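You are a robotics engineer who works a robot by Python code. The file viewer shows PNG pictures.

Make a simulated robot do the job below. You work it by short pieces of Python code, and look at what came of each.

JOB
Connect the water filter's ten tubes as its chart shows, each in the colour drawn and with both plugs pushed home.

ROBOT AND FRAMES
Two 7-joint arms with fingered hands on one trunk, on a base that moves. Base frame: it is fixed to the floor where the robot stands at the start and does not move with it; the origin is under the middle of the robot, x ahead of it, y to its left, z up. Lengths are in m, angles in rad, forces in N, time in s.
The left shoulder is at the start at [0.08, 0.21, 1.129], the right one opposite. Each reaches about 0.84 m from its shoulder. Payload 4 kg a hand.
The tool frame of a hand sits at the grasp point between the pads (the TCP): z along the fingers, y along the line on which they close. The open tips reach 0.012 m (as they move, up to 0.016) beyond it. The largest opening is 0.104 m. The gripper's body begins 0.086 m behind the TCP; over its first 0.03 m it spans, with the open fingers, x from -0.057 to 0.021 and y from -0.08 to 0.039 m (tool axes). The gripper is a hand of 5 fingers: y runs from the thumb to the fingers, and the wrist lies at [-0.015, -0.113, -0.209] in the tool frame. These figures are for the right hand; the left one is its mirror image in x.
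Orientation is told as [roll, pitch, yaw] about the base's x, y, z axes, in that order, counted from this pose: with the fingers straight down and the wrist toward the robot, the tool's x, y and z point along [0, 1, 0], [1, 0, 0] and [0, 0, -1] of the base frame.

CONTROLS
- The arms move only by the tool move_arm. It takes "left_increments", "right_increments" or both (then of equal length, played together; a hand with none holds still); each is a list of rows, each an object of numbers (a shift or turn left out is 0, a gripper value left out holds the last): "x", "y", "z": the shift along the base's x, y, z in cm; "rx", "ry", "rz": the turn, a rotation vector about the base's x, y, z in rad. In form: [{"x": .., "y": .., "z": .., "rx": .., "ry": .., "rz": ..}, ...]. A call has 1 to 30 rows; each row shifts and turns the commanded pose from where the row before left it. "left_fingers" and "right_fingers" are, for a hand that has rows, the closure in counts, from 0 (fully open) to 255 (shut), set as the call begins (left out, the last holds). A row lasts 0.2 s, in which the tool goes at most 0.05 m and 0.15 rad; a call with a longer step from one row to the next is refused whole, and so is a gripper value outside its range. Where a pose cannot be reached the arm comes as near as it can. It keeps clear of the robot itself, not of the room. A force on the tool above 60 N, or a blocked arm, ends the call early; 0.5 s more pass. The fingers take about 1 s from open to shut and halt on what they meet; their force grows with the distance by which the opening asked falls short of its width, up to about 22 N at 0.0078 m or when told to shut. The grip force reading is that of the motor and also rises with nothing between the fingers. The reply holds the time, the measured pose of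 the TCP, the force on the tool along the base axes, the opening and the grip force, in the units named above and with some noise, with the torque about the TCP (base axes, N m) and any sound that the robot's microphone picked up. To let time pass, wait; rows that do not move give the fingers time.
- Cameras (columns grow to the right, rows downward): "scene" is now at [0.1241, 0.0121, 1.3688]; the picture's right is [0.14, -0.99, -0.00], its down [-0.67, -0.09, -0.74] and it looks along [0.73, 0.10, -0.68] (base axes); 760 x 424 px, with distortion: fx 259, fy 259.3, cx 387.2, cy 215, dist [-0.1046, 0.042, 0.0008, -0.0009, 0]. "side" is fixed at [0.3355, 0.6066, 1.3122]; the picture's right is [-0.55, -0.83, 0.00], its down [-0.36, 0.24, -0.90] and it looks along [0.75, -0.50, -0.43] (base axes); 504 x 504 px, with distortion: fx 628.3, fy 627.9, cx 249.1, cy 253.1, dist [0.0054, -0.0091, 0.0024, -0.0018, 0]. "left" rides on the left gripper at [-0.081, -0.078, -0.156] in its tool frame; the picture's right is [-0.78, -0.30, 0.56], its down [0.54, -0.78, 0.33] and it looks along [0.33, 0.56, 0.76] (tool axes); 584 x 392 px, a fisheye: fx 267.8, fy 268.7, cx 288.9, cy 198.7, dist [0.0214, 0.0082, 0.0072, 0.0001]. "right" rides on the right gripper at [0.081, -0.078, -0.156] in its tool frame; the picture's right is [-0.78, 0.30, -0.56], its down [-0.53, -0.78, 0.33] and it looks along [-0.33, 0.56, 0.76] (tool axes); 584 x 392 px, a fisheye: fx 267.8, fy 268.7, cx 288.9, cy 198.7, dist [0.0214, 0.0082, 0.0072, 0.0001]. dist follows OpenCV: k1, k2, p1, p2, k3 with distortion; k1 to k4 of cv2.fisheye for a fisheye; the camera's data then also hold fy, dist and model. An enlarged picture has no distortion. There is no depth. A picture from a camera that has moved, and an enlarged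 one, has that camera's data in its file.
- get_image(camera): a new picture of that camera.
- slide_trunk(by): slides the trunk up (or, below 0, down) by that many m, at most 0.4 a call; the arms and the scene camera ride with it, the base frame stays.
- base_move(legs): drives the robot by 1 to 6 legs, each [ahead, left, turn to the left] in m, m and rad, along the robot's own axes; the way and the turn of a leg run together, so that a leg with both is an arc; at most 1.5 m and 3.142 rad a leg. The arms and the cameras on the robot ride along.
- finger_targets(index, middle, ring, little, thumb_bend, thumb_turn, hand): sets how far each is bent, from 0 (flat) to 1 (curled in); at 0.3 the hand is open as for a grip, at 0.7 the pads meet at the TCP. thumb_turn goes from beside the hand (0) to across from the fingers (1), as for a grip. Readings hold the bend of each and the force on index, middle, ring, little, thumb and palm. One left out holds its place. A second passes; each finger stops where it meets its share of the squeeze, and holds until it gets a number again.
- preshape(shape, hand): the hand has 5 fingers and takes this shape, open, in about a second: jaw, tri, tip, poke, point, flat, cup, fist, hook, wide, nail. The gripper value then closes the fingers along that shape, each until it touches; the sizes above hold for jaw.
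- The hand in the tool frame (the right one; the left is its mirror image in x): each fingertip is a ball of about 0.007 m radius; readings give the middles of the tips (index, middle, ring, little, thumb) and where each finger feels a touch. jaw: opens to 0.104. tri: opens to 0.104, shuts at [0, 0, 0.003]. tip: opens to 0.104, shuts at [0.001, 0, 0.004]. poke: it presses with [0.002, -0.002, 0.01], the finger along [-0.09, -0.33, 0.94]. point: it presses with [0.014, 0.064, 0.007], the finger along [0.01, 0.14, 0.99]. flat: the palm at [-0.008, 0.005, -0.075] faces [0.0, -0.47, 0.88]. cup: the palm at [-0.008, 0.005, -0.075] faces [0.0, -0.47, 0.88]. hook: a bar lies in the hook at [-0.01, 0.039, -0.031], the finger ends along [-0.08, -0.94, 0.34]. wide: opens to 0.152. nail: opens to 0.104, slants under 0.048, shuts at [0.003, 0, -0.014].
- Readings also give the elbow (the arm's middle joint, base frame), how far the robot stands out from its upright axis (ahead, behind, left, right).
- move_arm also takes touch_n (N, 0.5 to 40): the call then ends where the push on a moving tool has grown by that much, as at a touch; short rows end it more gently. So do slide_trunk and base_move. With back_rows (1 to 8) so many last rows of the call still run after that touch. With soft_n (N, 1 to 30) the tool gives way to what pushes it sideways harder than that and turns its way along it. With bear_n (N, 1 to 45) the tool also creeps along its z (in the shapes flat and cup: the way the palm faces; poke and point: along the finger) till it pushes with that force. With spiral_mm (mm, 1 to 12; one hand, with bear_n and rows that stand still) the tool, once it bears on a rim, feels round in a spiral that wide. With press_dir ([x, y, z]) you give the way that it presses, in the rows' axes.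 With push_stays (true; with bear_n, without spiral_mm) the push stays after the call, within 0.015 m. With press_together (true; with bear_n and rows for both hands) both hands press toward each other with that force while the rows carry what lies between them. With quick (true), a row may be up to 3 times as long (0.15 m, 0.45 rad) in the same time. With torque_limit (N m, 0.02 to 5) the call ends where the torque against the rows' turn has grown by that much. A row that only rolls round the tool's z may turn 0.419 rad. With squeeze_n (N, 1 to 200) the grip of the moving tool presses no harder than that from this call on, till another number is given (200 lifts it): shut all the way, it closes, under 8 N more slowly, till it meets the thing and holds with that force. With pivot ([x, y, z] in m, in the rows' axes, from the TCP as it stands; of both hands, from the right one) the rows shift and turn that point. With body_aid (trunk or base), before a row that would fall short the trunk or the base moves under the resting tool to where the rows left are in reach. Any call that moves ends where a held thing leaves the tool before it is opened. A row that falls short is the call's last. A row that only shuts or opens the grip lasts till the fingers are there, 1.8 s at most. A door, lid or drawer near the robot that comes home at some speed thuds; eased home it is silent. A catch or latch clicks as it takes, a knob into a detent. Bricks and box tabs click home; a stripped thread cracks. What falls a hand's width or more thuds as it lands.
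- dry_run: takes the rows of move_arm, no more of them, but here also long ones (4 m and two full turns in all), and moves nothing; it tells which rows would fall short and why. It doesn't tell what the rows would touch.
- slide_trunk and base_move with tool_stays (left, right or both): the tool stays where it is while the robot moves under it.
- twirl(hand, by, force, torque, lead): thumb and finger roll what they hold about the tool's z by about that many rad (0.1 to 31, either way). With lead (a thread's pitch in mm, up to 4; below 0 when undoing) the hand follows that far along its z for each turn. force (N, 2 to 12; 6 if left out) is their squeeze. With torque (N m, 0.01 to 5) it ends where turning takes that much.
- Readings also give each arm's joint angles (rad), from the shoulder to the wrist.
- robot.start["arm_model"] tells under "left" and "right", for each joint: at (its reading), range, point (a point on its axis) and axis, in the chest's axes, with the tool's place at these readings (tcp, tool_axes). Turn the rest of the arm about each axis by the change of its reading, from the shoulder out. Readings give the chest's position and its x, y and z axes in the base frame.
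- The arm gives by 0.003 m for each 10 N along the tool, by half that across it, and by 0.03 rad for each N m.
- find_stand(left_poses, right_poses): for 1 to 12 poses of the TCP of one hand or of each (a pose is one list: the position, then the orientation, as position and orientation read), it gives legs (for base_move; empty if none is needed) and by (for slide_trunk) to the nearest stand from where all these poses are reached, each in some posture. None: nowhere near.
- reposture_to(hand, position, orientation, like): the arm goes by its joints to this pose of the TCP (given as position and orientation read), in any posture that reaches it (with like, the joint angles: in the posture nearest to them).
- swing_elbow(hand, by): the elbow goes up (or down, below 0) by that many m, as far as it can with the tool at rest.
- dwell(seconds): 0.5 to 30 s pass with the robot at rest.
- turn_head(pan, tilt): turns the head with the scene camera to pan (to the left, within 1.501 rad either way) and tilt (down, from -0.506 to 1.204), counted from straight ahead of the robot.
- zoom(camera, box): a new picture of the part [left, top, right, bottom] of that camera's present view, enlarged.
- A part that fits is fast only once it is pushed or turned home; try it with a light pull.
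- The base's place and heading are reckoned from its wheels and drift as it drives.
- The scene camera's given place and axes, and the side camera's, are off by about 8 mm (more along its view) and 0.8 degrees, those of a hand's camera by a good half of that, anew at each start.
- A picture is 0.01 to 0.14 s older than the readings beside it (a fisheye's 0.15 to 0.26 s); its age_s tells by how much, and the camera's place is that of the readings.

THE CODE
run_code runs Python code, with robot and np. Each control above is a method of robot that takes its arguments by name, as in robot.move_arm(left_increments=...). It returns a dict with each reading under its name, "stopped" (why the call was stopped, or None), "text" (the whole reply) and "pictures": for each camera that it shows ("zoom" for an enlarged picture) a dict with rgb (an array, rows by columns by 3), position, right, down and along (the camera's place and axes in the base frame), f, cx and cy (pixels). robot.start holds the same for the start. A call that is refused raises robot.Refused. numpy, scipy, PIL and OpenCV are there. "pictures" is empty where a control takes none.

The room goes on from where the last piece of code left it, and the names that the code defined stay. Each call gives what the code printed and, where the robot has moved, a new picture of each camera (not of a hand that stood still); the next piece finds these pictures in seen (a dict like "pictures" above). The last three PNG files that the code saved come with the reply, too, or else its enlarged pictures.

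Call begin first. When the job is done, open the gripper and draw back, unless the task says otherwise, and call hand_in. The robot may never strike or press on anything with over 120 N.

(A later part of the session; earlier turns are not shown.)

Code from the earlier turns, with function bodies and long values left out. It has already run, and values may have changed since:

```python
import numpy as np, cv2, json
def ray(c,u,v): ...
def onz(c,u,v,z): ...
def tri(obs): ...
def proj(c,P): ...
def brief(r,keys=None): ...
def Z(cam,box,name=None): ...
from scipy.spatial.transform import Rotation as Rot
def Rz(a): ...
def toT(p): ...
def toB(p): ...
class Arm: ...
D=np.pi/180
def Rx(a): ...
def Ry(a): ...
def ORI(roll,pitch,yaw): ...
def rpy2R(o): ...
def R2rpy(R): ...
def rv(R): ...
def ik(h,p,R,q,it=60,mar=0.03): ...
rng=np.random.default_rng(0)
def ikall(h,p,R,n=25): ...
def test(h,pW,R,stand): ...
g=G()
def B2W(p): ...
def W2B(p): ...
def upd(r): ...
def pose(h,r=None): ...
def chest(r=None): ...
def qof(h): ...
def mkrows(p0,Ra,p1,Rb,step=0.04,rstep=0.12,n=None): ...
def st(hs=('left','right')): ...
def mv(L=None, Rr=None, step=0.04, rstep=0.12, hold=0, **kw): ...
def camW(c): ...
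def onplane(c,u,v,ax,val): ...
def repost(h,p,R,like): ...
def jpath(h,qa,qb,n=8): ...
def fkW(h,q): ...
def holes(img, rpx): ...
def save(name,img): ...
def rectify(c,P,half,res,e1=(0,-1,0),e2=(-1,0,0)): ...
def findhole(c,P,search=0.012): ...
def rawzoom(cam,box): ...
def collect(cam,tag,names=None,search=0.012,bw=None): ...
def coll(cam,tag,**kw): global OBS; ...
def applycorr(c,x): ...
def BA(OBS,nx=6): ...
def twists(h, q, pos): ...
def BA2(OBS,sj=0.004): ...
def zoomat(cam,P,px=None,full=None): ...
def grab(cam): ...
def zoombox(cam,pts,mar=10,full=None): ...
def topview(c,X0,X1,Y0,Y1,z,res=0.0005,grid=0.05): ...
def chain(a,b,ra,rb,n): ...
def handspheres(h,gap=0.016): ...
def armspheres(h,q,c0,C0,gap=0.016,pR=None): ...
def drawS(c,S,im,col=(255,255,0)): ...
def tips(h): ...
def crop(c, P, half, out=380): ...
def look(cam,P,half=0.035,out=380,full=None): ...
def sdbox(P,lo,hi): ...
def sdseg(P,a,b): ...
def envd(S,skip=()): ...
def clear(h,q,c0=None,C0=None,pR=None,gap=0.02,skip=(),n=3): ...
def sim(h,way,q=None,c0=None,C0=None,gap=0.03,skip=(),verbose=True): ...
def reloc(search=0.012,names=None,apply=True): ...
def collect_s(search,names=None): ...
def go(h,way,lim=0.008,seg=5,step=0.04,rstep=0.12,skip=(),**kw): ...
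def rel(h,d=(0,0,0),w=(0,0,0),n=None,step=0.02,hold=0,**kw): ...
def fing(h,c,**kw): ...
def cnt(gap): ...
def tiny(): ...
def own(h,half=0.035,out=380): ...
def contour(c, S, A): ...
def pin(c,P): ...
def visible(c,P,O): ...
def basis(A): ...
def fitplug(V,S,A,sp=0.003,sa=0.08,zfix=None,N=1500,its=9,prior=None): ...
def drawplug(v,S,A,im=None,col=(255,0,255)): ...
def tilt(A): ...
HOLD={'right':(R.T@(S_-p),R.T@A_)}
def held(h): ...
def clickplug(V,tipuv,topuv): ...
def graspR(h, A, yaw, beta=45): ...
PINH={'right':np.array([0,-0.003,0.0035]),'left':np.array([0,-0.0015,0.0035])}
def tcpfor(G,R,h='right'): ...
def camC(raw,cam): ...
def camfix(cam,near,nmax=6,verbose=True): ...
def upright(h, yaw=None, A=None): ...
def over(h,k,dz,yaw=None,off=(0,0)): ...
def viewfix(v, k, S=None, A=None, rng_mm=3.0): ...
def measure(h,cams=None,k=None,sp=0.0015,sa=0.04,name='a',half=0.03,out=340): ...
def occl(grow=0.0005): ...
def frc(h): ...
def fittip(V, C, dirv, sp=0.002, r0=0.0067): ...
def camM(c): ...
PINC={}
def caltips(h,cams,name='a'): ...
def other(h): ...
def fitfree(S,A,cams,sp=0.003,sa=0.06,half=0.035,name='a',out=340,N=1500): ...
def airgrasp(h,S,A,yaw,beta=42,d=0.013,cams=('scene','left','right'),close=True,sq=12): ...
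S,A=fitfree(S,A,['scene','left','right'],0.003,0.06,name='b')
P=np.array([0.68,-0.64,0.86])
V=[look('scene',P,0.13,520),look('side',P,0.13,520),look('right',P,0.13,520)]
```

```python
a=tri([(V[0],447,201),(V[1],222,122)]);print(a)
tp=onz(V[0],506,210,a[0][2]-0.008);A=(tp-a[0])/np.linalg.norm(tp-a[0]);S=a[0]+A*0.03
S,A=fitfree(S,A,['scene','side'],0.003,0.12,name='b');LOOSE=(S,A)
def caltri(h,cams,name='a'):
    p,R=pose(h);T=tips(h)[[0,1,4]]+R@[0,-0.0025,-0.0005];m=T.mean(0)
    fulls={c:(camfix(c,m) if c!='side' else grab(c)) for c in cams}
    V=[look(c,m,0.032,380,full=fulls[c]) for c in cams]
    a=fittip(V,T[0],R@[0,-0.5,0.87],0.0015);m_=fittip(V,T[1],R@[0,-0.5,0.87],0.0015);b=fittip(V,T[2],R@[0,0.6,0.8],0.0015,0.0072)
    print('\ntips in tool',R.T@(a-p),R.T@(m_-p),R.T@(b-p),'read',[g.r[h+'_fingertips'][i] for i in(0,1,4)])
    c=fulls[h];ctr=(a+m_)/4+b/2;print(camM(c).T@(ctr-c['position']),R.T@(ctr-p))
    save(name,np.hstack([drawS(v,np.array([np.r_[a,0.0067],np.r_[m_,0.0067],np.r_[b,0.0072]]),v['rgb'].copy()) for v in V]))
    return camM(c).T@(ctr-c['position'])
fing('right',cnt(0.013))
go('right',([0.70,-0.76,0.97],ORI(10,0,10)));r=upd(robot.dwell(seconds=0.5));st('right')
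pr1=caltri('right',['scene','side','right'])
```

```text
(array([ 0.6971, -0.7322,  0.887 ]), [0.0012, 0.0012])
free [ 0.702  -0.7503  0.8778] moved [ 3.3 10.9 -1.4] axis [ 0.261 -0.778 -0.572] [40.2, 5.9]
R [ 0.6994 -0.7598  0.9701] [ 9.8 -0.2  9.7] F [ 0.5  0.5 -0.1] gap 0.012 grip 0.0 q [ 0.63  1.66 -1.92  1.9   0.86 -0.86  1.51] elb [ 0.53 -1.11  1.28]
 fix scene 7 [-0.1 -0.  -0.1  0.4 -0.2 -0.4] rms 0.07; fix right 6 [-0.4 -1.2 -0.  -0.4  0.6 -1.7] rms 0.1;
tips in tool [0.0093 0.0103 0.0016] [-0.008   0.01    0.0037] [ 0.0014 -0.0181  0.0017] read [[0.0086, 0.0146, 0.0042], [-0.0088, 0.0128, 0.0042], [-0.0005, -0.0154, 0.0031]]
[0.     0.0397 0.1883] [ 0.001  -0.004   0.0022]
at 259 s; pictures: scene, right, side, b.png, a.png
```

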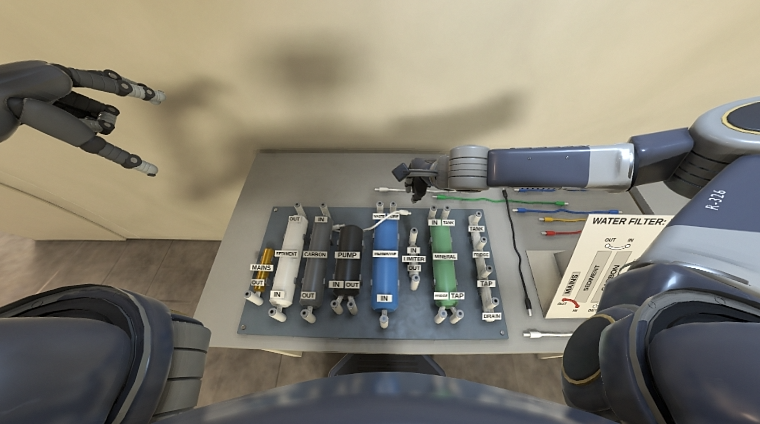

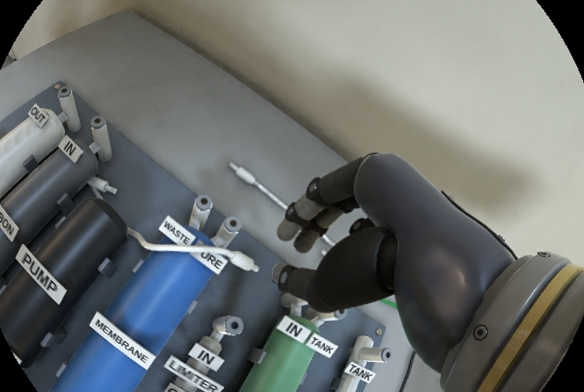

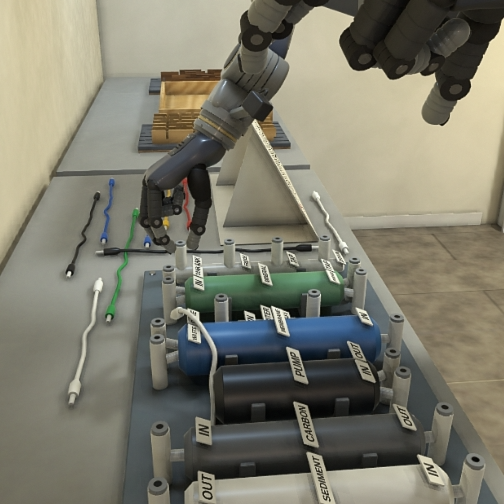

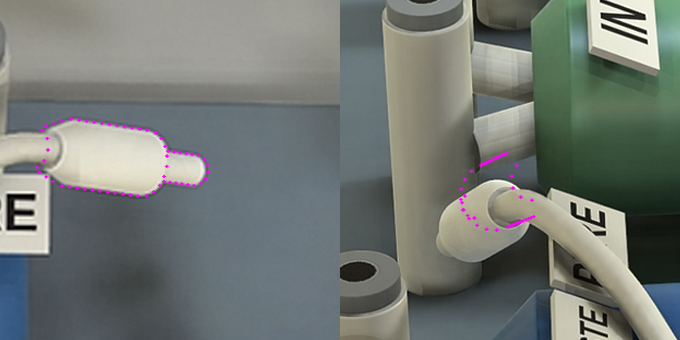

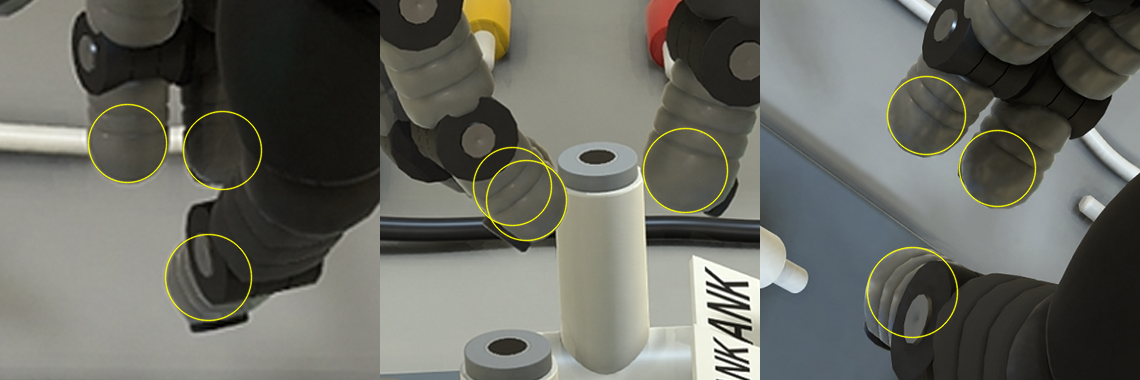

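```python
PINC['right']=(pr1,None);PINH['right']=np.array([0.0007,-0.0035,0.0028])
def handspheres(h,gap=0.016,shape=None):
    shape=shape or g.r[h+'_shape'];o=(gap-0.016)/2;S=[]
    xi=0.009 if shape=='tri' else 0.0
    S+=chain([xi,0.015+o,0.004],[xi*0.7+0.002,0.026+o*0.7,-0.03],0.007,0.008,5)+chain([xi*0.7+0.002,0.026+o*0.7,-0.03],[0.008,0.02,-0.078],0.008,0.011,5)
    S+=chain([0,-0.015-o,0.003],[0,-0.029-o*0.8,-0.015],0.0073,0.01,4)+chain([0,-0.029-o*0.8,-0.015],[0,-0.038-o*0.4,-0.048],0.009,0.012,4)+chain([0,-0.038-o*0.4,-0.048],[0,-0.042,-0.095],0.013,0.018,4)
    for x,z,y in [(-0.011,-0.029,0.034),(-0.029,-0.032,0.032),(-0.048,-0.040,0.026)]:
        if shape=='tri' and x==-0.011: S+=chain([-0.009,0.015+o,0.004],[-0.01,0.027+o*0.7,-0.03],0.007,0.008,4)+chain([-0.01,0.027+o*0.7,-0.03],[x,0.022,-0.08],0.008,0.011,4)
        else: S+=chain([x,y,z],[x*0.9,0.002,z-0.004],0.008,0.0075,4)+chain([x,y,z],[x,y-0.012,-0.08],0.008,0.011,4)
    for x in (0.002,-0.018,-0.038): S+=chain([x,0.008,-0.09],[x*0.6-0.006,-0.035,-0.125],0.02,0.026,3)
    S+=chain([-0.015,-0.05,-0.128],[-0.015,-0.113,-0.209],0.038,0.044,5)
    S+=[np.r_[0.085,-0.085,-0.166,0.025]]+chain([0.07,-0.085,-0.166],[0.02,-0.08,-0.165],0.012,0.012,3)+[np.r_[0.08,-0.1,-0.188,0.012]]
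    S=np.array(S)
    if h=='left': S[:,0]*=-1
    return S
def clear(h,q,c0=None,C0=None,pR=None,gap=0.02,skip=(),n=3):
    if c0 is None: c0,C0=chest()
    H,A=armspheres(h,q,c0,C0,gap,pR);out=[];ti=[0,1,2,10,11,12]+([22,23] if g.r[h+'_shape']=='tri' else [])
    for nm,S in (('tips',H[ti]),('hand',np.delete(H,ti,0)),('arm',A)):
        for k,v in envd(S,skip).items(): out.append((round(float(v.min()),3),nm,k))
    out=[o for o in sorted(out) if not(o[1]=='tips' and o[2]=='table')]
    return out[:n]
Vv=g.V
S,A=clickplug(Vv,[(205,170),(104,247)],[(52,150),(165,205)]);print(S,A)
S,A=fitfree(S,A,['scene','side','right'],0.0015,0.05,name='b');LOOSE=(S,A)
for beta in (20,45,90):
    yaw=np.degrees(np.arctan2(A[0],-A[1]));R=graspR('right',A,yaw,beta);G=S-A*0.012
    print(beta,R2rpy(R)/D);sim('right',[(tcpfor(G+[0,0,0.04],R),R),(tcpfor(G,R),R)],gap=0.024)
```

```text
[ 0.7083 -0.753   0.8679] [ 0.2963 -0.7236 -0.6234]
free [ 0.7074 -0.751   0.8697] moved [-0.9  2.   1.7] axis [ 0.286 -0.737 -0.612] [44.0, 25.4, 45.7]
20 [-32.2682   0.      21.1823]
r [ 0.707 -0.74   0.92 ] ok [ 0.02  1.63 -2.18  1.64  0.78 -1.35  1.39] elb [ 0.59 -0.93  1.28] [('tips-sock', 0.022), ('tips-cart', 0.036), ('hand-sock', 0.039)]
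r [ 0.707 -0.74   0.88 ] ok [-0.01  1.53 -2.24  1.57  0.71 -1.32  1.44] elb [ 0.6  -0.92  1.25] [('tips-sock', -0.006), ('tips-cart', -0.004), ('hand-sock', -0.0)]
45 [-7.2682  0.     21.1823]
r [ 0.707 -0.741  0.92 ] ok [ 0.36  1.62 -2.07  1.75  0.76 -0.95  1.4 ] elb [ 0.57 -1.03  1.27] [('tips-sock', 0.024), ('tips-cart', 0.036), ('hand-sock', 0.046)]
r [ 0.707 -0.741  0.88 ] ok [ 0.34  1.51 -2.13  1.69  0.65 -0.93  1.45] elb [ 0.57 -1.03  1.24] [('tips-cart', -0.004), ('tips-sock', -0.003), ('hand-sock', 0.007)]
90 [37.7318  0.     21.1823]
r [ 0.708 -0.743  0.919] ok [ 0.79  1.37 -2.01  1.57  1.86 -0.29  0.3 ] elb [ 0.49 -1.14  1.2 ] [('tips-sock', 0.026), ('tips-cart', 0.035), ('hand-sock', 0.042)]
r [ 0.708 -0.743  0.879] ok [ 0.79  1.25 -2.02  1.48  1.86 -0.29  0.19] elb [ 0.49 -1.13  1.16] [('tips-cart', -0.005), ('tips-sock', -0.001), ('hand-cart', 0.007)]
at 267 s; pictures: b.png
```

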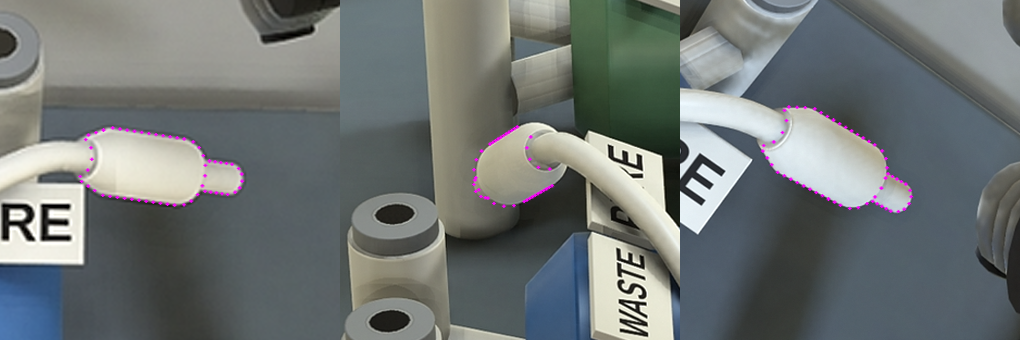

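```python
S,A=LOOSE;G=S-A*0.0105
R=ORI(37.7,0,13)
fing('right',cnt(0.022))
go('right',[(tcpfor(G-R[:,2]*0.04,R),R)])
go('right',[(tcpfor(G-R[:,2]*0.012,R),R)],lim=-0.01,step=0.01)
def pinerr(h,G,R=None):
    c=g.fulls[h];pc=c['position']+camM(c)@PINC[h][0];e=G-pc;R=pose(h)[1];print('  G-pinch in tool mm',(R.T@e*1000).round(1));return e
S,A=fitfree(S,A,['scene','side','right'],0.001,0.03,name=None);G=S-A*0.0105
e=pinerr('right',G)
r=rel('right',e,n=4,hold=1,touch_n=3);st('right')
S,A=fitfree(S,A,['side','right'],0.001,0.03,name='a');G=S-A*0.0105
e=pinerr('right',G);print(r['right_finger forces'])
```

```text
free [ 0.7073 -0.7507  0.8698] moved [-0.2  0.2  0.2] axis [ 0.293 -0.73  -0.617] [21.0, 26.3, 35.9]
  G-pinch in tool mm [-0.6 -1.7 10.7]
R [ 0.7073 -0.7467  0.8788] [37.8 -0.1 12.7] F [ 0.9 -0.2 -1. ] gap 0.0197 grip 0.2 q [ 0.81  1.3  -2.11  1.6   1.02 -0.18  1.16] elb [ 0.49 -1.14  1.18]
free [ 0.7071 -0.7506  0.87  ] moved [-0.2  0.1  0.1] axis [ 0.29  -0.734 -0.614] [21.7, 38.1]
  G-pinch in tool mm [-0.   0.2 -0.4]
[0.0, 0.0, 0.1, 0.1, 0.0, 0.1]
at 287 s; pictures: scene, right, side, a.png
```

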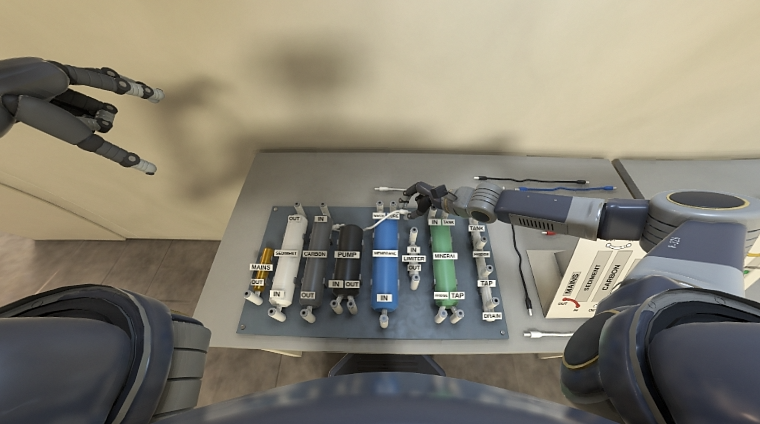

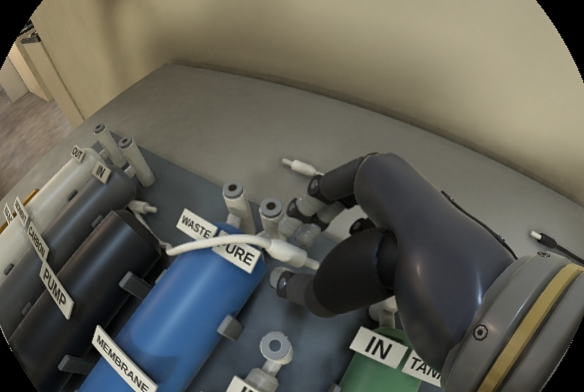

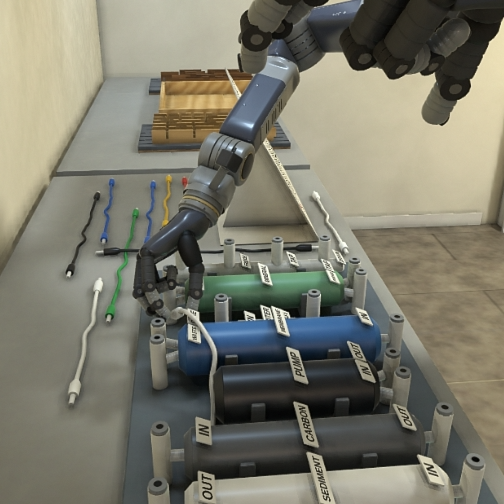

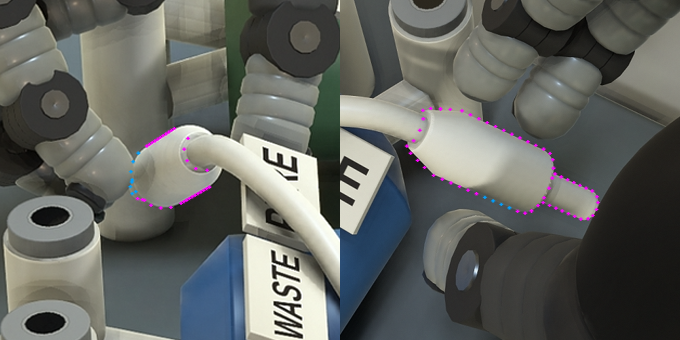

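```python
r=fing('right',255,squeeze_n=14);st('right');print(r['right_finger forces'],r['right_touch'])
v1=own('right',0.03,340)
r=rel('right',[-0.005,0,0.06],n=6,touch_n=3);st('right')
if not r['stopped']:
    go('right',([0.70,-0.73,1.03],ORI(0,0,5)),step=0.015,seg=10,touch_n=3);st('right')
v2=own('right',0.03,340)
save('a',np.hstack([v1['rgb'],v2['rgb']]))
```

```text
R [ 0.7073 -0.7469  0.8787] [37.8 -0.1 12.7] F [-1.   0.9 -0.3] gap 0.0086 grip 14.3 q [ 0.81  1.3  -2.11  1.6   1.02 -0.18  1.16] elb [ 0.49 -1.14  1.18]
[2.8, 3.2, 0.1, 0.0, 6.2, 0.0] [[0.0085, 0.0075, 0.0042], [-0.009, 0.0068, 0.0045], None, None, [0.0002, -0.0056, 0.0029]]
R [ 0.7005 -0.7458  0.9389] [37.8 -0.1 12.7] F [0.  0.6 0.1] gap 0.0076 grip 14.4 q [ 0.84  1.44 -2.04  1.74  1.1  -0.26  1.2 ] elb [ 0.48 -1.15  1.22]
R [ 0.7013 -0.7303  1.0304] [-0.2  0.1  5.2] F [-0.1 -0.4 -0.9] gap 0.0073 grip 14.2 q [ 0.4   1.78 -1.76  1.84  1.06 -1.23  1.51] elb [ 0.56 -1.05  1.31]
at 300 s; pictures: scene, right, side, a.png
```

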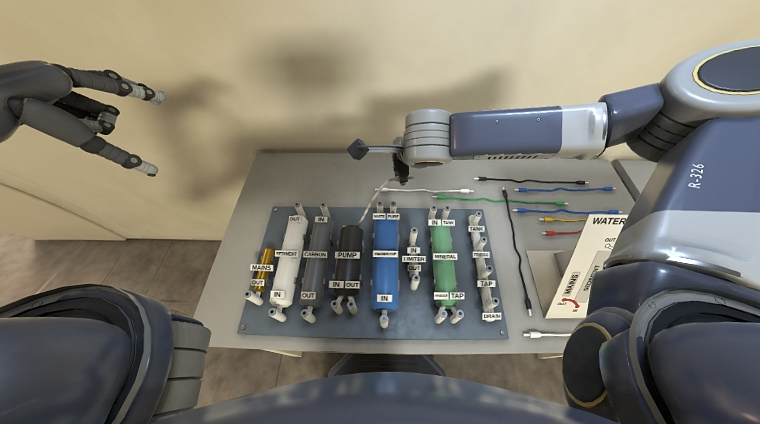

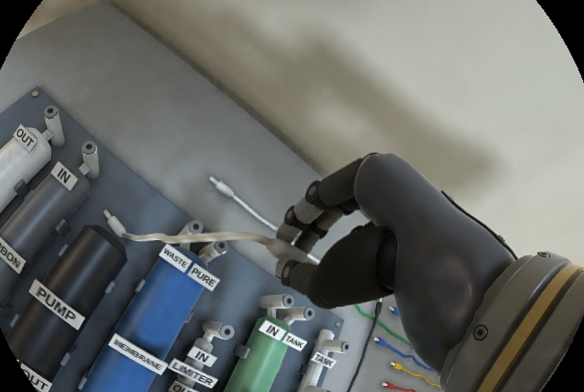

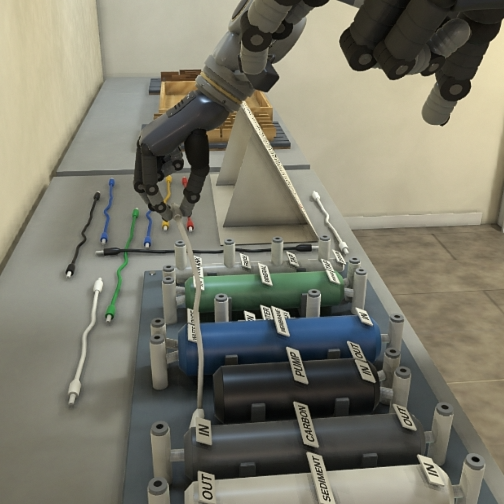

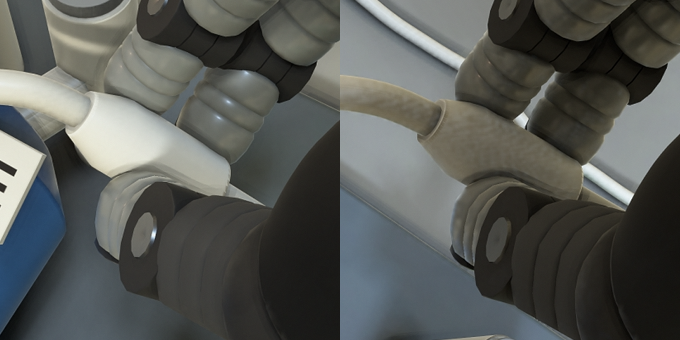

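```python
def mutual(h,q,pR,gap):
    c0,C0=chest();o=other(h)
    A=np.vstack(armspheres(h,q,c0,C0,gap,pR));B=np.vstack(armspheres(o,qof(o),c0,C0,g.r[o+'_finger_gap'],pose(o)))
    return float((np.linalg.norm(A[:,None,:3]-B[None,:,:3],axis=2)-A[:,None,3]-B[None,:,3]).min())
def go(h,way,lim=0.008,seg=8,step=0.04,rstep=0.12,skip=(),mlim=0.008,**kw):
    if isinstance(way,tuple): way=[way]
    for p1,R1 in way:
        p,R=pose(h);p1=p if p1 is None else np.array(p1,float);R1=R if R1 is None else R1
        rows=mkrows(p,R,p1,R1,step,rstep);n=len(rows);w=rv(R1@R.T)
        for i in range(0,n,seg):
            c0,C0=chest();q=qof(h);gap=g.r[h+'_finger_gap']
            for j in range(i,min(n,i+seg)):
                s=(j+1)/n;pp=p+(p1-p)*s;RR=Rot.from_rotvec(w*s).as_matrix()@R
                q,ok=ik(h,C0.T@(pp-c0),C0.T@RR,q,mar=0.0);cl=[c for c in clear(h,q,c0,C0,(pp,RR),gap,skip,6) if c[0]<(lim if c[1]!='arm' else max(lim,0.012))]
                m=mutual(h,q,(pp,RR),gap)
                if m<mlim: cl.append((round(m,3),'other arm'))
                if cl: print('REFUSE',h,pp.round(3),cl);return False
                if not ok: print('ik warn',pp.round(3))
            r=upd(robot.move_arm(**{h+'_increments':rows[i:i+seg]},**kw))
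            if r['stopped']: print('STOP',r['stopped']);return False
        e=np.linalg.norm(pose(h)[0]-p1)
        if e>0.006: print('SHORT',h,round(e,3),r['text'][:300]);return False
    return True
go('right',([0.70,-0.69,1.22],ORI(0,0,0)),step=0.03);
fing('left',cnt(0.034));st()
P=np.array([0.70,-0.59,1.0])
V=[look(cam,P,0.07) for cam in ['scene','side','right']]
save('a',np.hstack([v['rgb'] for v in V]+[own('right',0.03,380)['rgb']]))
```

```text
L [ 0.5982 -0.3582  1.2487] [-30.1 -19.8   9.8] F [0.  0.8 0. ] gap 0.0327 grip 0.0 q [ 1.71  1.24 -0.67  2.03  1.73 -1.4   0.49] elb [ 0.24 -0.22  1.13]
R [ 0.701  -0.6912  1.2181] [0.3 0.2 0.4] F [-0.6 -0.8  0.1] gap 0.0078 grip 14.0 q [ 0.25  1.97 -1.29  1.56  1.34 -1.69  1.3 ] elb [ 0.56 -1.    1.36]
at 306 s; pictures: scene, right, left, side, a.png
```

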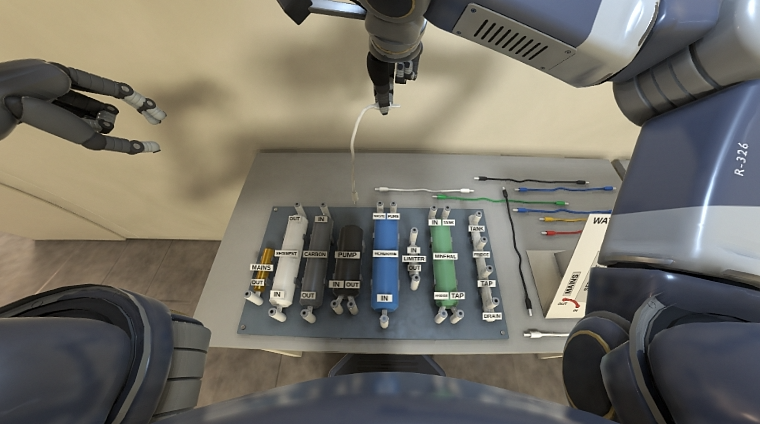

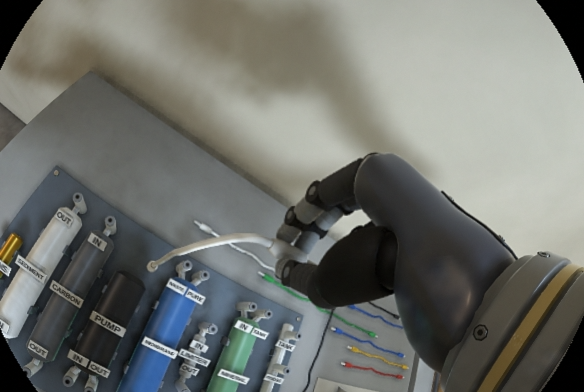

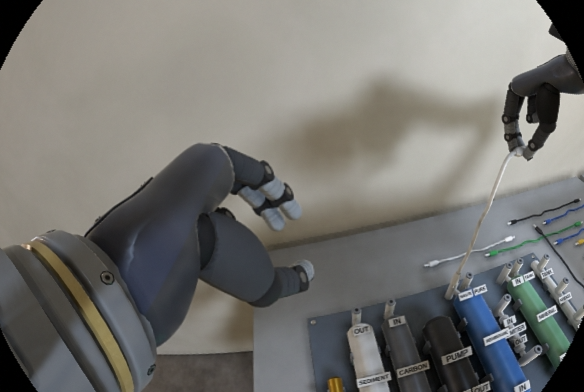

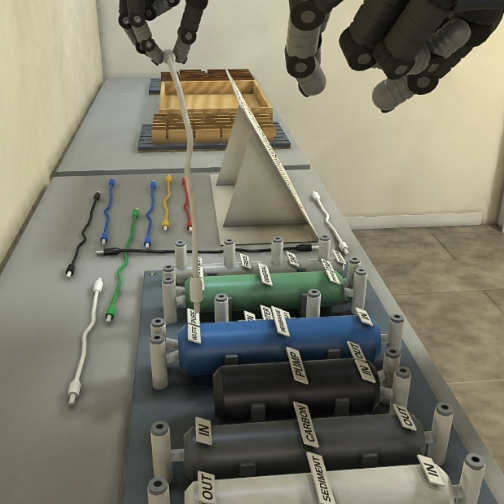

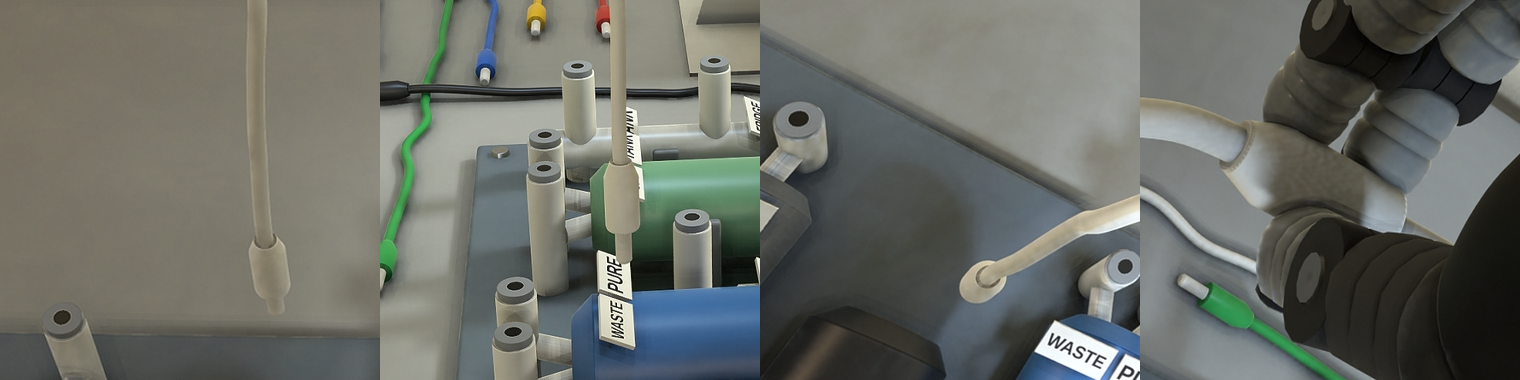

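```python
def fitfree(S,A,cams,sp=0.003,sa=0.06,half=0.035,name='a',out=340,N=700,fix=True):
    fulls={c:(camfix(c,S,nmax=4,verbose=False) if (c!='side' and fix) else grab(c)) for c in cams}
    V=[look(c,S-A*0.006,half,out,full=fulls[c]) for c in cams]
    S1,A1,sc=fitplug(V,S,A,sp,sa,N=N,its=8);print('free',S1,'moved',((S1-S)*1000).round(1),'axis',A1.round(3),sc,'t',g.r['time_s'])
    g.ims=[drawplug(v,S1,A1) for v in V];g.V=V;g.fulls=fulls;g.sc=sc
    if name: save(name,np.hstack(g.ims))
    return S1,A1
def vpose(h,S,A,yaw,beta=20,d=0.013,back=0.0):
    R=graspR(h,A,yaw,beta);sg=1 if h=='right' else -1
    side=R@np.array([sg*np.cos(beta*D),0,np.sin(beta*D)])
    return tcpfor(S-A*d-side*back,R,h),R
S,A=clickplug(V[:2],[(277,309),(244,261)],[(265,243),(240,166)])
S,A,sc=fitplug(V[:2],S,A,0.0015,0.04,N=600);print(S,A,sc)
w=vpose('left',S,A,-10,back=0.04)
ok=go('left',[([0.66,-0.48,1.10],ORI(-25,0,-5)),w]);st('left')
S,A=fitfree(S,A,['scene','left'],0.002,0.04,name=None,fix=False)
ok=ok and go('left',vpose('left',S,A,-10),step=0.01)
S,A=fitfree(S,A,['scene','left','side'],0.002,0.04,name='a')
e=pinerr('left',S-A*0.013);st()
```

```text
[ 0.6806 -0.6184  0.9678] [-0.0042  0.0062 -1.    ] [21.3, 40.5]
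L [ 0.6936 -0.5788  0.9833] [-19.7   0.4 -10. ] F [ 0.8 -0.8 -0.6] gap 0.0316 grip 0.0 q [ 1.04  0.97 -1.43  1.93  0.92 -1.18  0.7 ] elb [ 0.4  -0.27  1.07]
free [ 0.6817 -0.6193  0.9668] moved [ 1.  -0.9 -1.1] axis [-0.016 -0.005 -1.   ] [21.1, 19.3] t 309.2
free [ 0.6811 -0.6193  0.9679] moved [-0.6  0.   1.1] axis [-0.022 -0.004 -1.   ] [20.0, 27.5, 33.3] t 310.5
  G-pinch in tool mm [-3.7  1.   2. ]
L [ 0.6832 -0.6156  0.9833] [-20.4   0.6 -10.2] F [-0.4  0.  -0.2] gap 0.0316 grip 0.1 q [ 0.94  0.94 -1.43  1.96  0.83 -1.21  0.82] elb [ 0.42 -0.29  1.07]
R [ 0.702  -0.6909  1.219 ] [0.3 0.2 0.4] F [ 0.5 -0.2 -0.3] gap 0.0073 grip 14.2 q [ 0.25  1.97 -1.29  1.56  1.34 -1.69  1.3 ] elb [ 0.56 -1.    1.36]
at 311 s; pictures: scene, left, side, a.png
```

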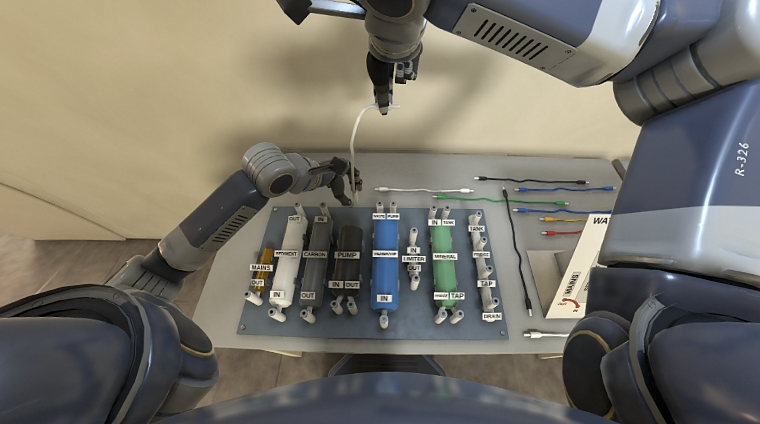

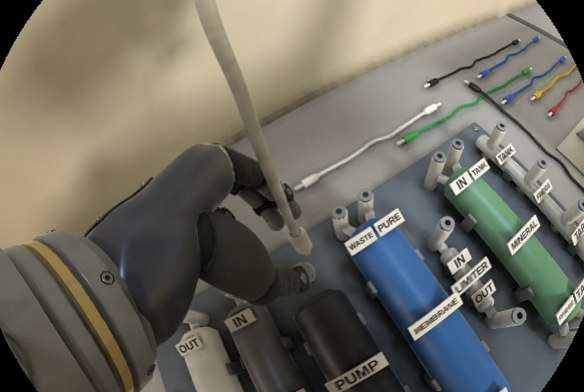

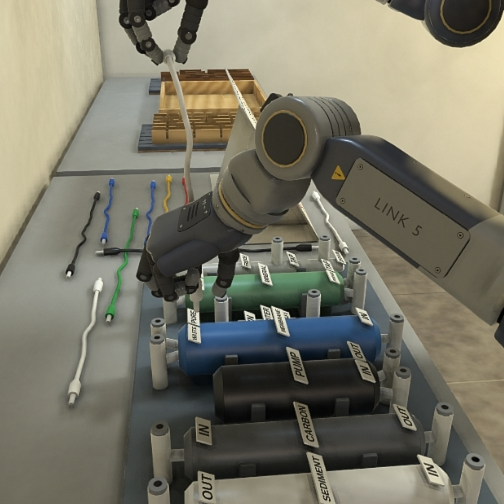

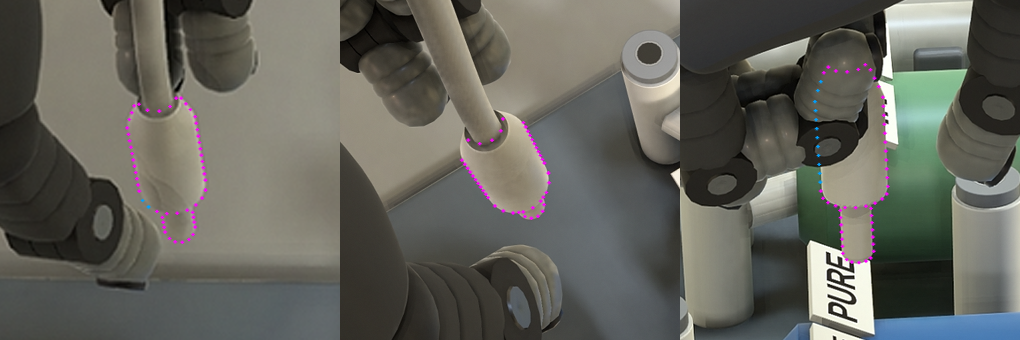

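```python
rel('left',e,n=1,hold=1)
S,A=fitfree(S,A,['scene','left'],0.001,0.02,name=None);e=pinerr('left',S-A*0.013)
r=fing('left',255,squeeze_n=20);st('left');print(r['left_finger forces'],r['left_touch'],r['left_fingertips'])
S,A=fitfree(S,A,['scene','left','side'],0.002,0.1,name='a')
def sethold(h,S,A):
    p,R=pose(h);HOLD[h]=(R.T@(S-p),R.T@A);print('  hold',h,HOLD[h][0],HOLD[h][1].round(3),'beta',round(np.arccos(HOLD[h][1][2])/D,1))
sethold('left',S,A)
```

```text
free [ 0.6816 -0.6193  0.9675] moved [ 0.5 -0.  -0.4] axis [-0.033 -0.01  -0.999] [15.9, 24.7] t 311.1
  G-pinch in tool mm [ 1.2  0.8 -0.5]
L [ 0.6846 -0.6206  0.9818] [-20.4   0.6 -10.2] F [-0.5 -0.4  0.9] gap 0.0064 grip 14.1 q [ 0.92  0.94 -1.43  1.96  0.82 -1.21  0.83] elb [ 0.42 -0.29  1.07]
[6.4, 9.9, 0.0, 0.0, 11.1, 0.1] [[-0.0048, 0.0055, 0.0019], [0.0059, 0.0074, 0.0035], None, None, [0.0, -0.004, 0.0015]] [[-0.0086, 0.005, 0.0025], [0.0089, 0.0105, 0.0041], [0.0248, -0.0064, -0.0614], [0.0357, -0.0071, -0.0665], [-0.0012, -0.0104, 0.0014]]
free [ 0.682  -0.6206  0.9697] moved [ 0.4 -1.3  2.2] axis [-0.14  -0.114 -0.983] [10.0, 8.7, 21.3] t 312.8
  hold left [ 0.0038 -0.0025  0.0115] [ 0.215 -0.108  0.971] beta 13.9
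at 313 s; pictures: scene, left, side, a.png
```

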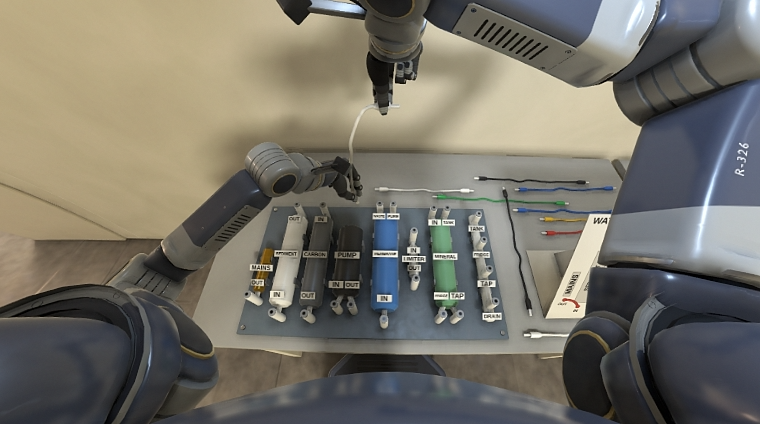

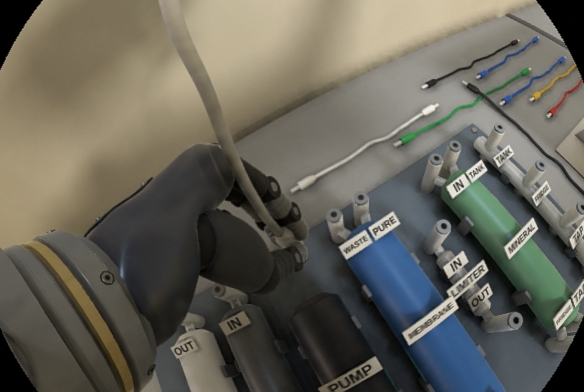

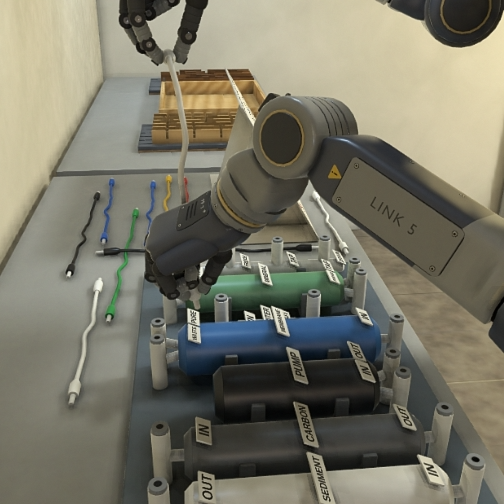

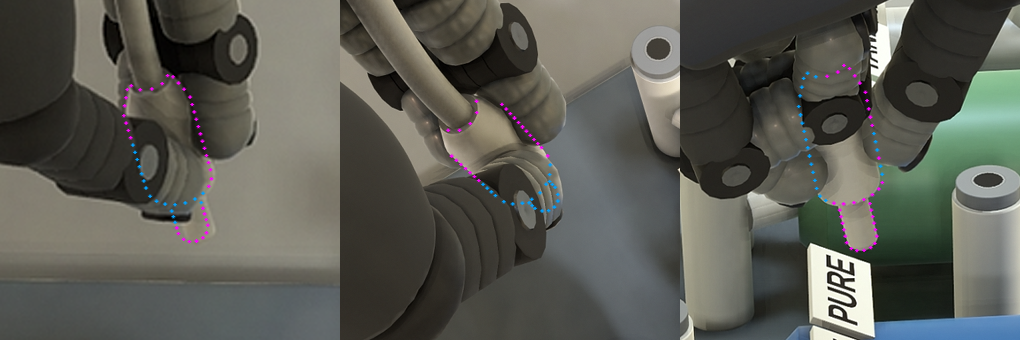

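```python
r=mv(L=([0.68,-0.58,1.15],ORI(-15,0,-10)),Rr=([0.68,-0.72,1.09],ORI(45,0,0)),step=0.02,rstep=0.08);st()
fing('right',cnt(0.036))
rel('right',[0,-0.07,0.02],n=4)
r=upd(robot.dwell(seconds=2));st();print(r['left_finger forces'],r['left_fingertips'])
S,A=held('left');S,A=fitfree(S,A,['scene','left','right','side'],0.002,0.1,name='b');sethold('left',S,A)
P=np.array([0.67,-0.68,1.0])
V=[look(cam,P,0.07) for cam in ['scene','side','right']]
save('a',np.hstack([v['rgb'] for v in V]))
```

```text
L [ 0.6795 -0.58    1.151 ] [-15.    0.2  -9.9] F [0.  0.1 0.2] gap 0.0049 grip 14.5 q [ 0.83  1.38 -0.99  1.96  1.25 -1.58  0.89] elb [ 0.48 -0.27  1.18]
R [ 0.6787 -0.718   1.0916] [44.9  0.1 -0.4] F [-0.   0.5  0.3] gap 0.0068 grip 13.8 q [ 0.9   1.22 -1.44  2.08  0.93 -0.96  1.48] elb [ 0.46 -1.14  1.14]
L [ 0.679  -0.5802  1.1512] [-15.    0.2  -9.9] F [ 0.1  0.2 -0.1] gap 0.005 grip 14.0 q [ 0.83  1.38 -0.99  1.96  1.25 -1.58  0.89] elb [ 0.48 -0.27  1.18]
R [ 0.6771 -0.7919  1.1109] [44.9  0.1 -0.4] F [ 0.1 -0.6  0.5] gap 0.0375 grip 0.2 q [ 1.15  1.26 -1.38  2.09  1.25 -0.92  1.19] elb [ 0.4  -1.18  1.15]
[6.5, 9.4, 0.0, 0.0, 10.6, 0.0] [[-0.008, 0.0032, 0.0036], [0.0103, 0.0106, 0.0033], [0.0253, -0.0045, -0.0665], [0.0367, -0.0055, -0.0702], [-0.0012, -0.008, 0.0009]]
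free [ 0.6774 -0.5812  1.1373] moved [ 0.8 -2.2 -1.8] axis [-0.193 -0.137 -0.972] [20.5, 7.9, 6.9, 21.3] t 321.3
  hold left [ 0.0023 -0.0014  0.0137] [ 0.089 -0.164  0.982] beta 10.8
at 321 s; pictures: scene, right, left, side, b.png, a.png
```

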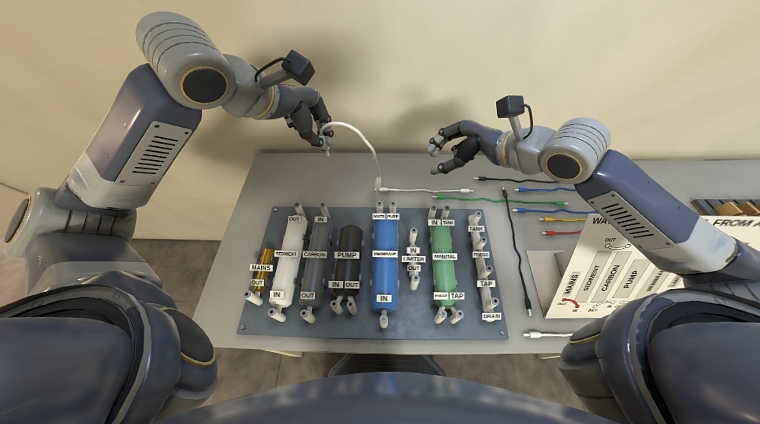

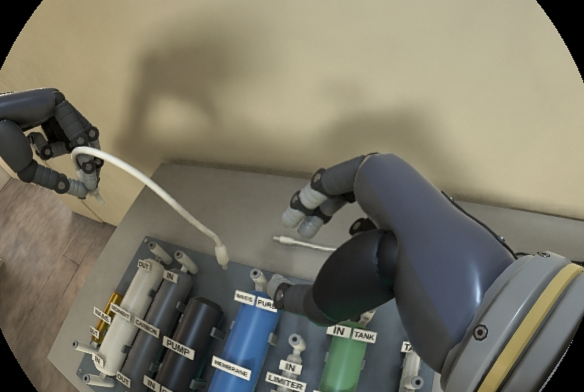

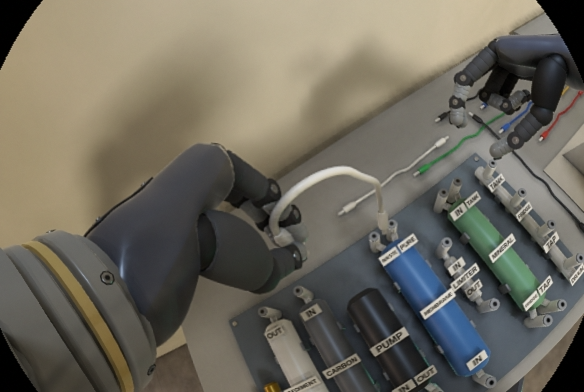

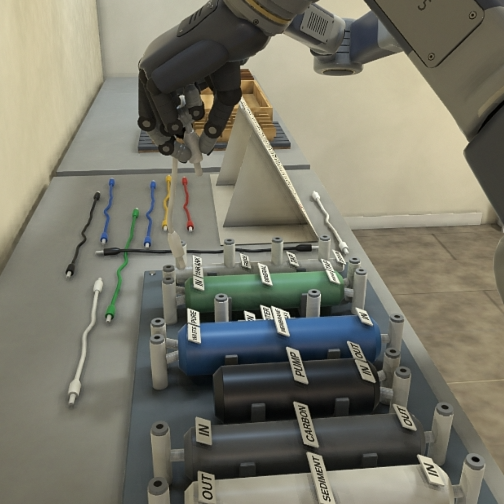

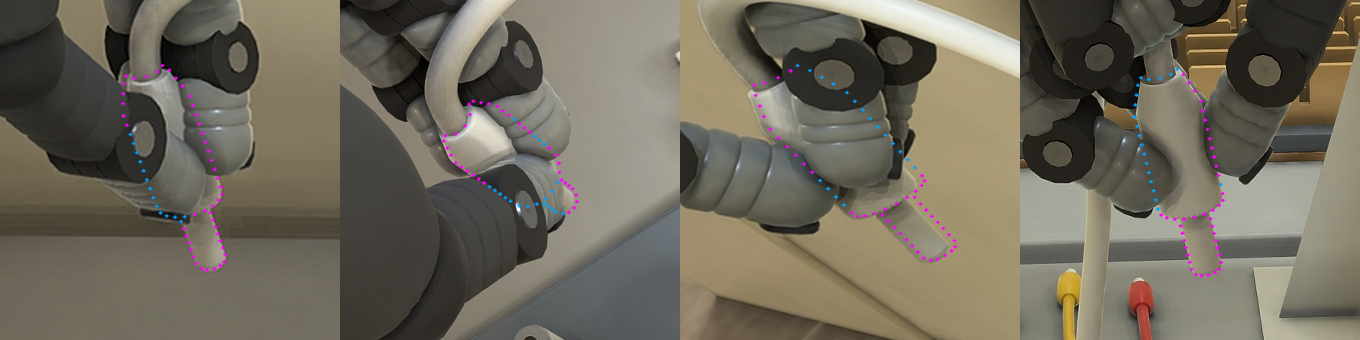

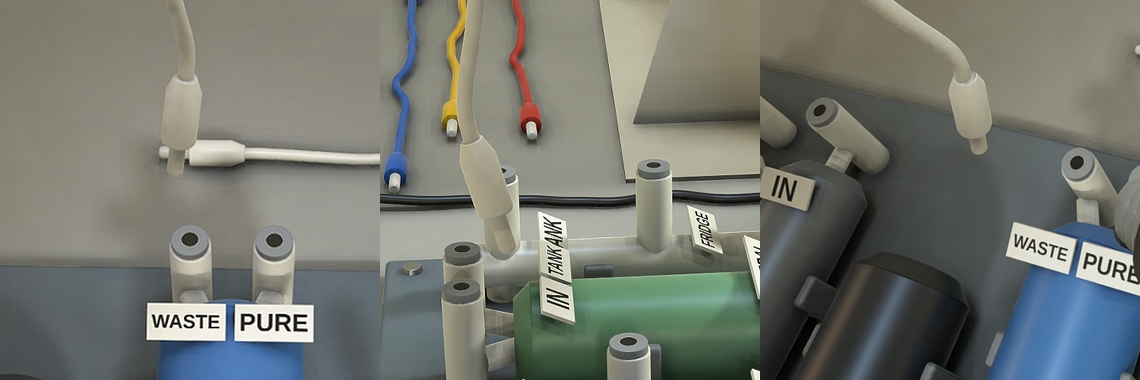

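```python
def vgrasp(h,S,A,yaw,beta=15,d=0.012,cams=None,sq=20,close=True):
    cams=cams or ['scene',h]
    if g.r[h+'_finger_gap']<0.028: fing(h,cnt(0.034))
    if not go(h,vpose(h,S,A,yaw,beta,d,back=0.04)): return
    S,A=fitfree(S,A,cams,0.002,0.04,name='a',fix=False)
    if min(g.sc)<8: print('poor fit');return
    if not go(h,vpose(h,S,A,yaw,beta,d),step=0.01): return
    for it in range(2):
        S,A=fitfree(S,A,cams,0.002,0.04,name='a');e=pinerr(h,S-A*d);g.SA=(S,A)
        if min(g.sc)<8 or np.linalg.norm(e)>0.008: print('poor fit');return
        if np.linalg.norm(e)>0.0008: rel(h,e,n=1,hold=1)
        if np.linalg.norm(e)<0.003: break
    if not close: return
    r=fing(h,255,squeeze_n=sq);st(h);print(r[h+'_finger forces'],[r[h+'_fingertips'][i] for i in(0,1,4)])
    p,R=pose(h);A=A+R[:,2]-R[:,1]*0.12;A/=np.linalg.norm(A)
    S,A=fitfree(S,A,list(dict.fromkeys(cams+[other(h),'side'])),0.002,0.1,name='a');sethold(h,S,A)
    return True
S,A=clickplug(V,[(176,171),(130,254),(219,150)],[(184,78),(95,143),(205,77)])
S,A,sc=fitplug(V,S,A,0.0015,0.04,N=600);print(S,A,sc)
vgrasp('right',S,A,10,cams=['scene','right','side'])
print(g.r['left_finger forces'],g.r['left_fingertips'])
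```

```text
[ 0.6977 -0.6746  0.9954] [-0.2552  0.1136 -0.9602] [27.2, 27.3, 32.1]
free [ 0.6939 -0.6718  0.9918] moved [-3.9  2.8 -3.6] axis [-0.266  0.169 -0.949] [9.1, 17.0, 32.6] t 322.9
free [ 0.6919 -0.6697  0.9906] moved [-1.9  2.1 -1.2] axis [-0.278  0.141 -0.95 ] [13.4, 25.3, 24.1] t 324.3
  G-pinch in tool mm [ 3.1 -1.2 -1.1]
free [ 0.6917 -0.6692  0.9899] moved [-0.2  0.5 -0.7] axis [-0.28   0.141 -0.95 ] [12.1, 25.7, 27.1] t 324.9
  G-pinch in tool mm [-1.2  0.6 -0.8]
R [ 0.701  -0.6723  1.0046] [27.4 13.3 11.6] F [0.6 0.5 1.2] gap 0.0033 grip 14.3 q [ 0.52  1.38 -1.54  1.66  1.24 -1.04  1.18] elb [ 0.54 -1.07  1.19]
[10.1, 0.0, 0.1, 0.1, 15.7, 0.0] [[0.0111, 0.0108, 0.0034], [-0.01, -0.0022, -0.0014], [-0.0002, -0.0064, 0.0012]]
free [ 0.6954 -0.6661  0.989 ] moved [ 3.7  3.1 -0.9] axis [-0.41   0.191 -0.892] [16.8, 7.5, 25.4, 7.7] t 327.8
  hold right [-0.001  -0.0005  0.0176] [-0.199 -0.149  0.969] beta 14.4
[6.5, 9.4, 0.0, 0.1, 10.5, 0.0] [[-0.008, 0.0032, 0.0036], [0.0103, 0.0106, 0.0033], [0.0253, -0.0045, -0.0665], [0.0367, -0.0055, -0.0702], [-0.0012, -0.008, 0.0009]]
at 328 s; pictures: scene, right, side, a.png
```

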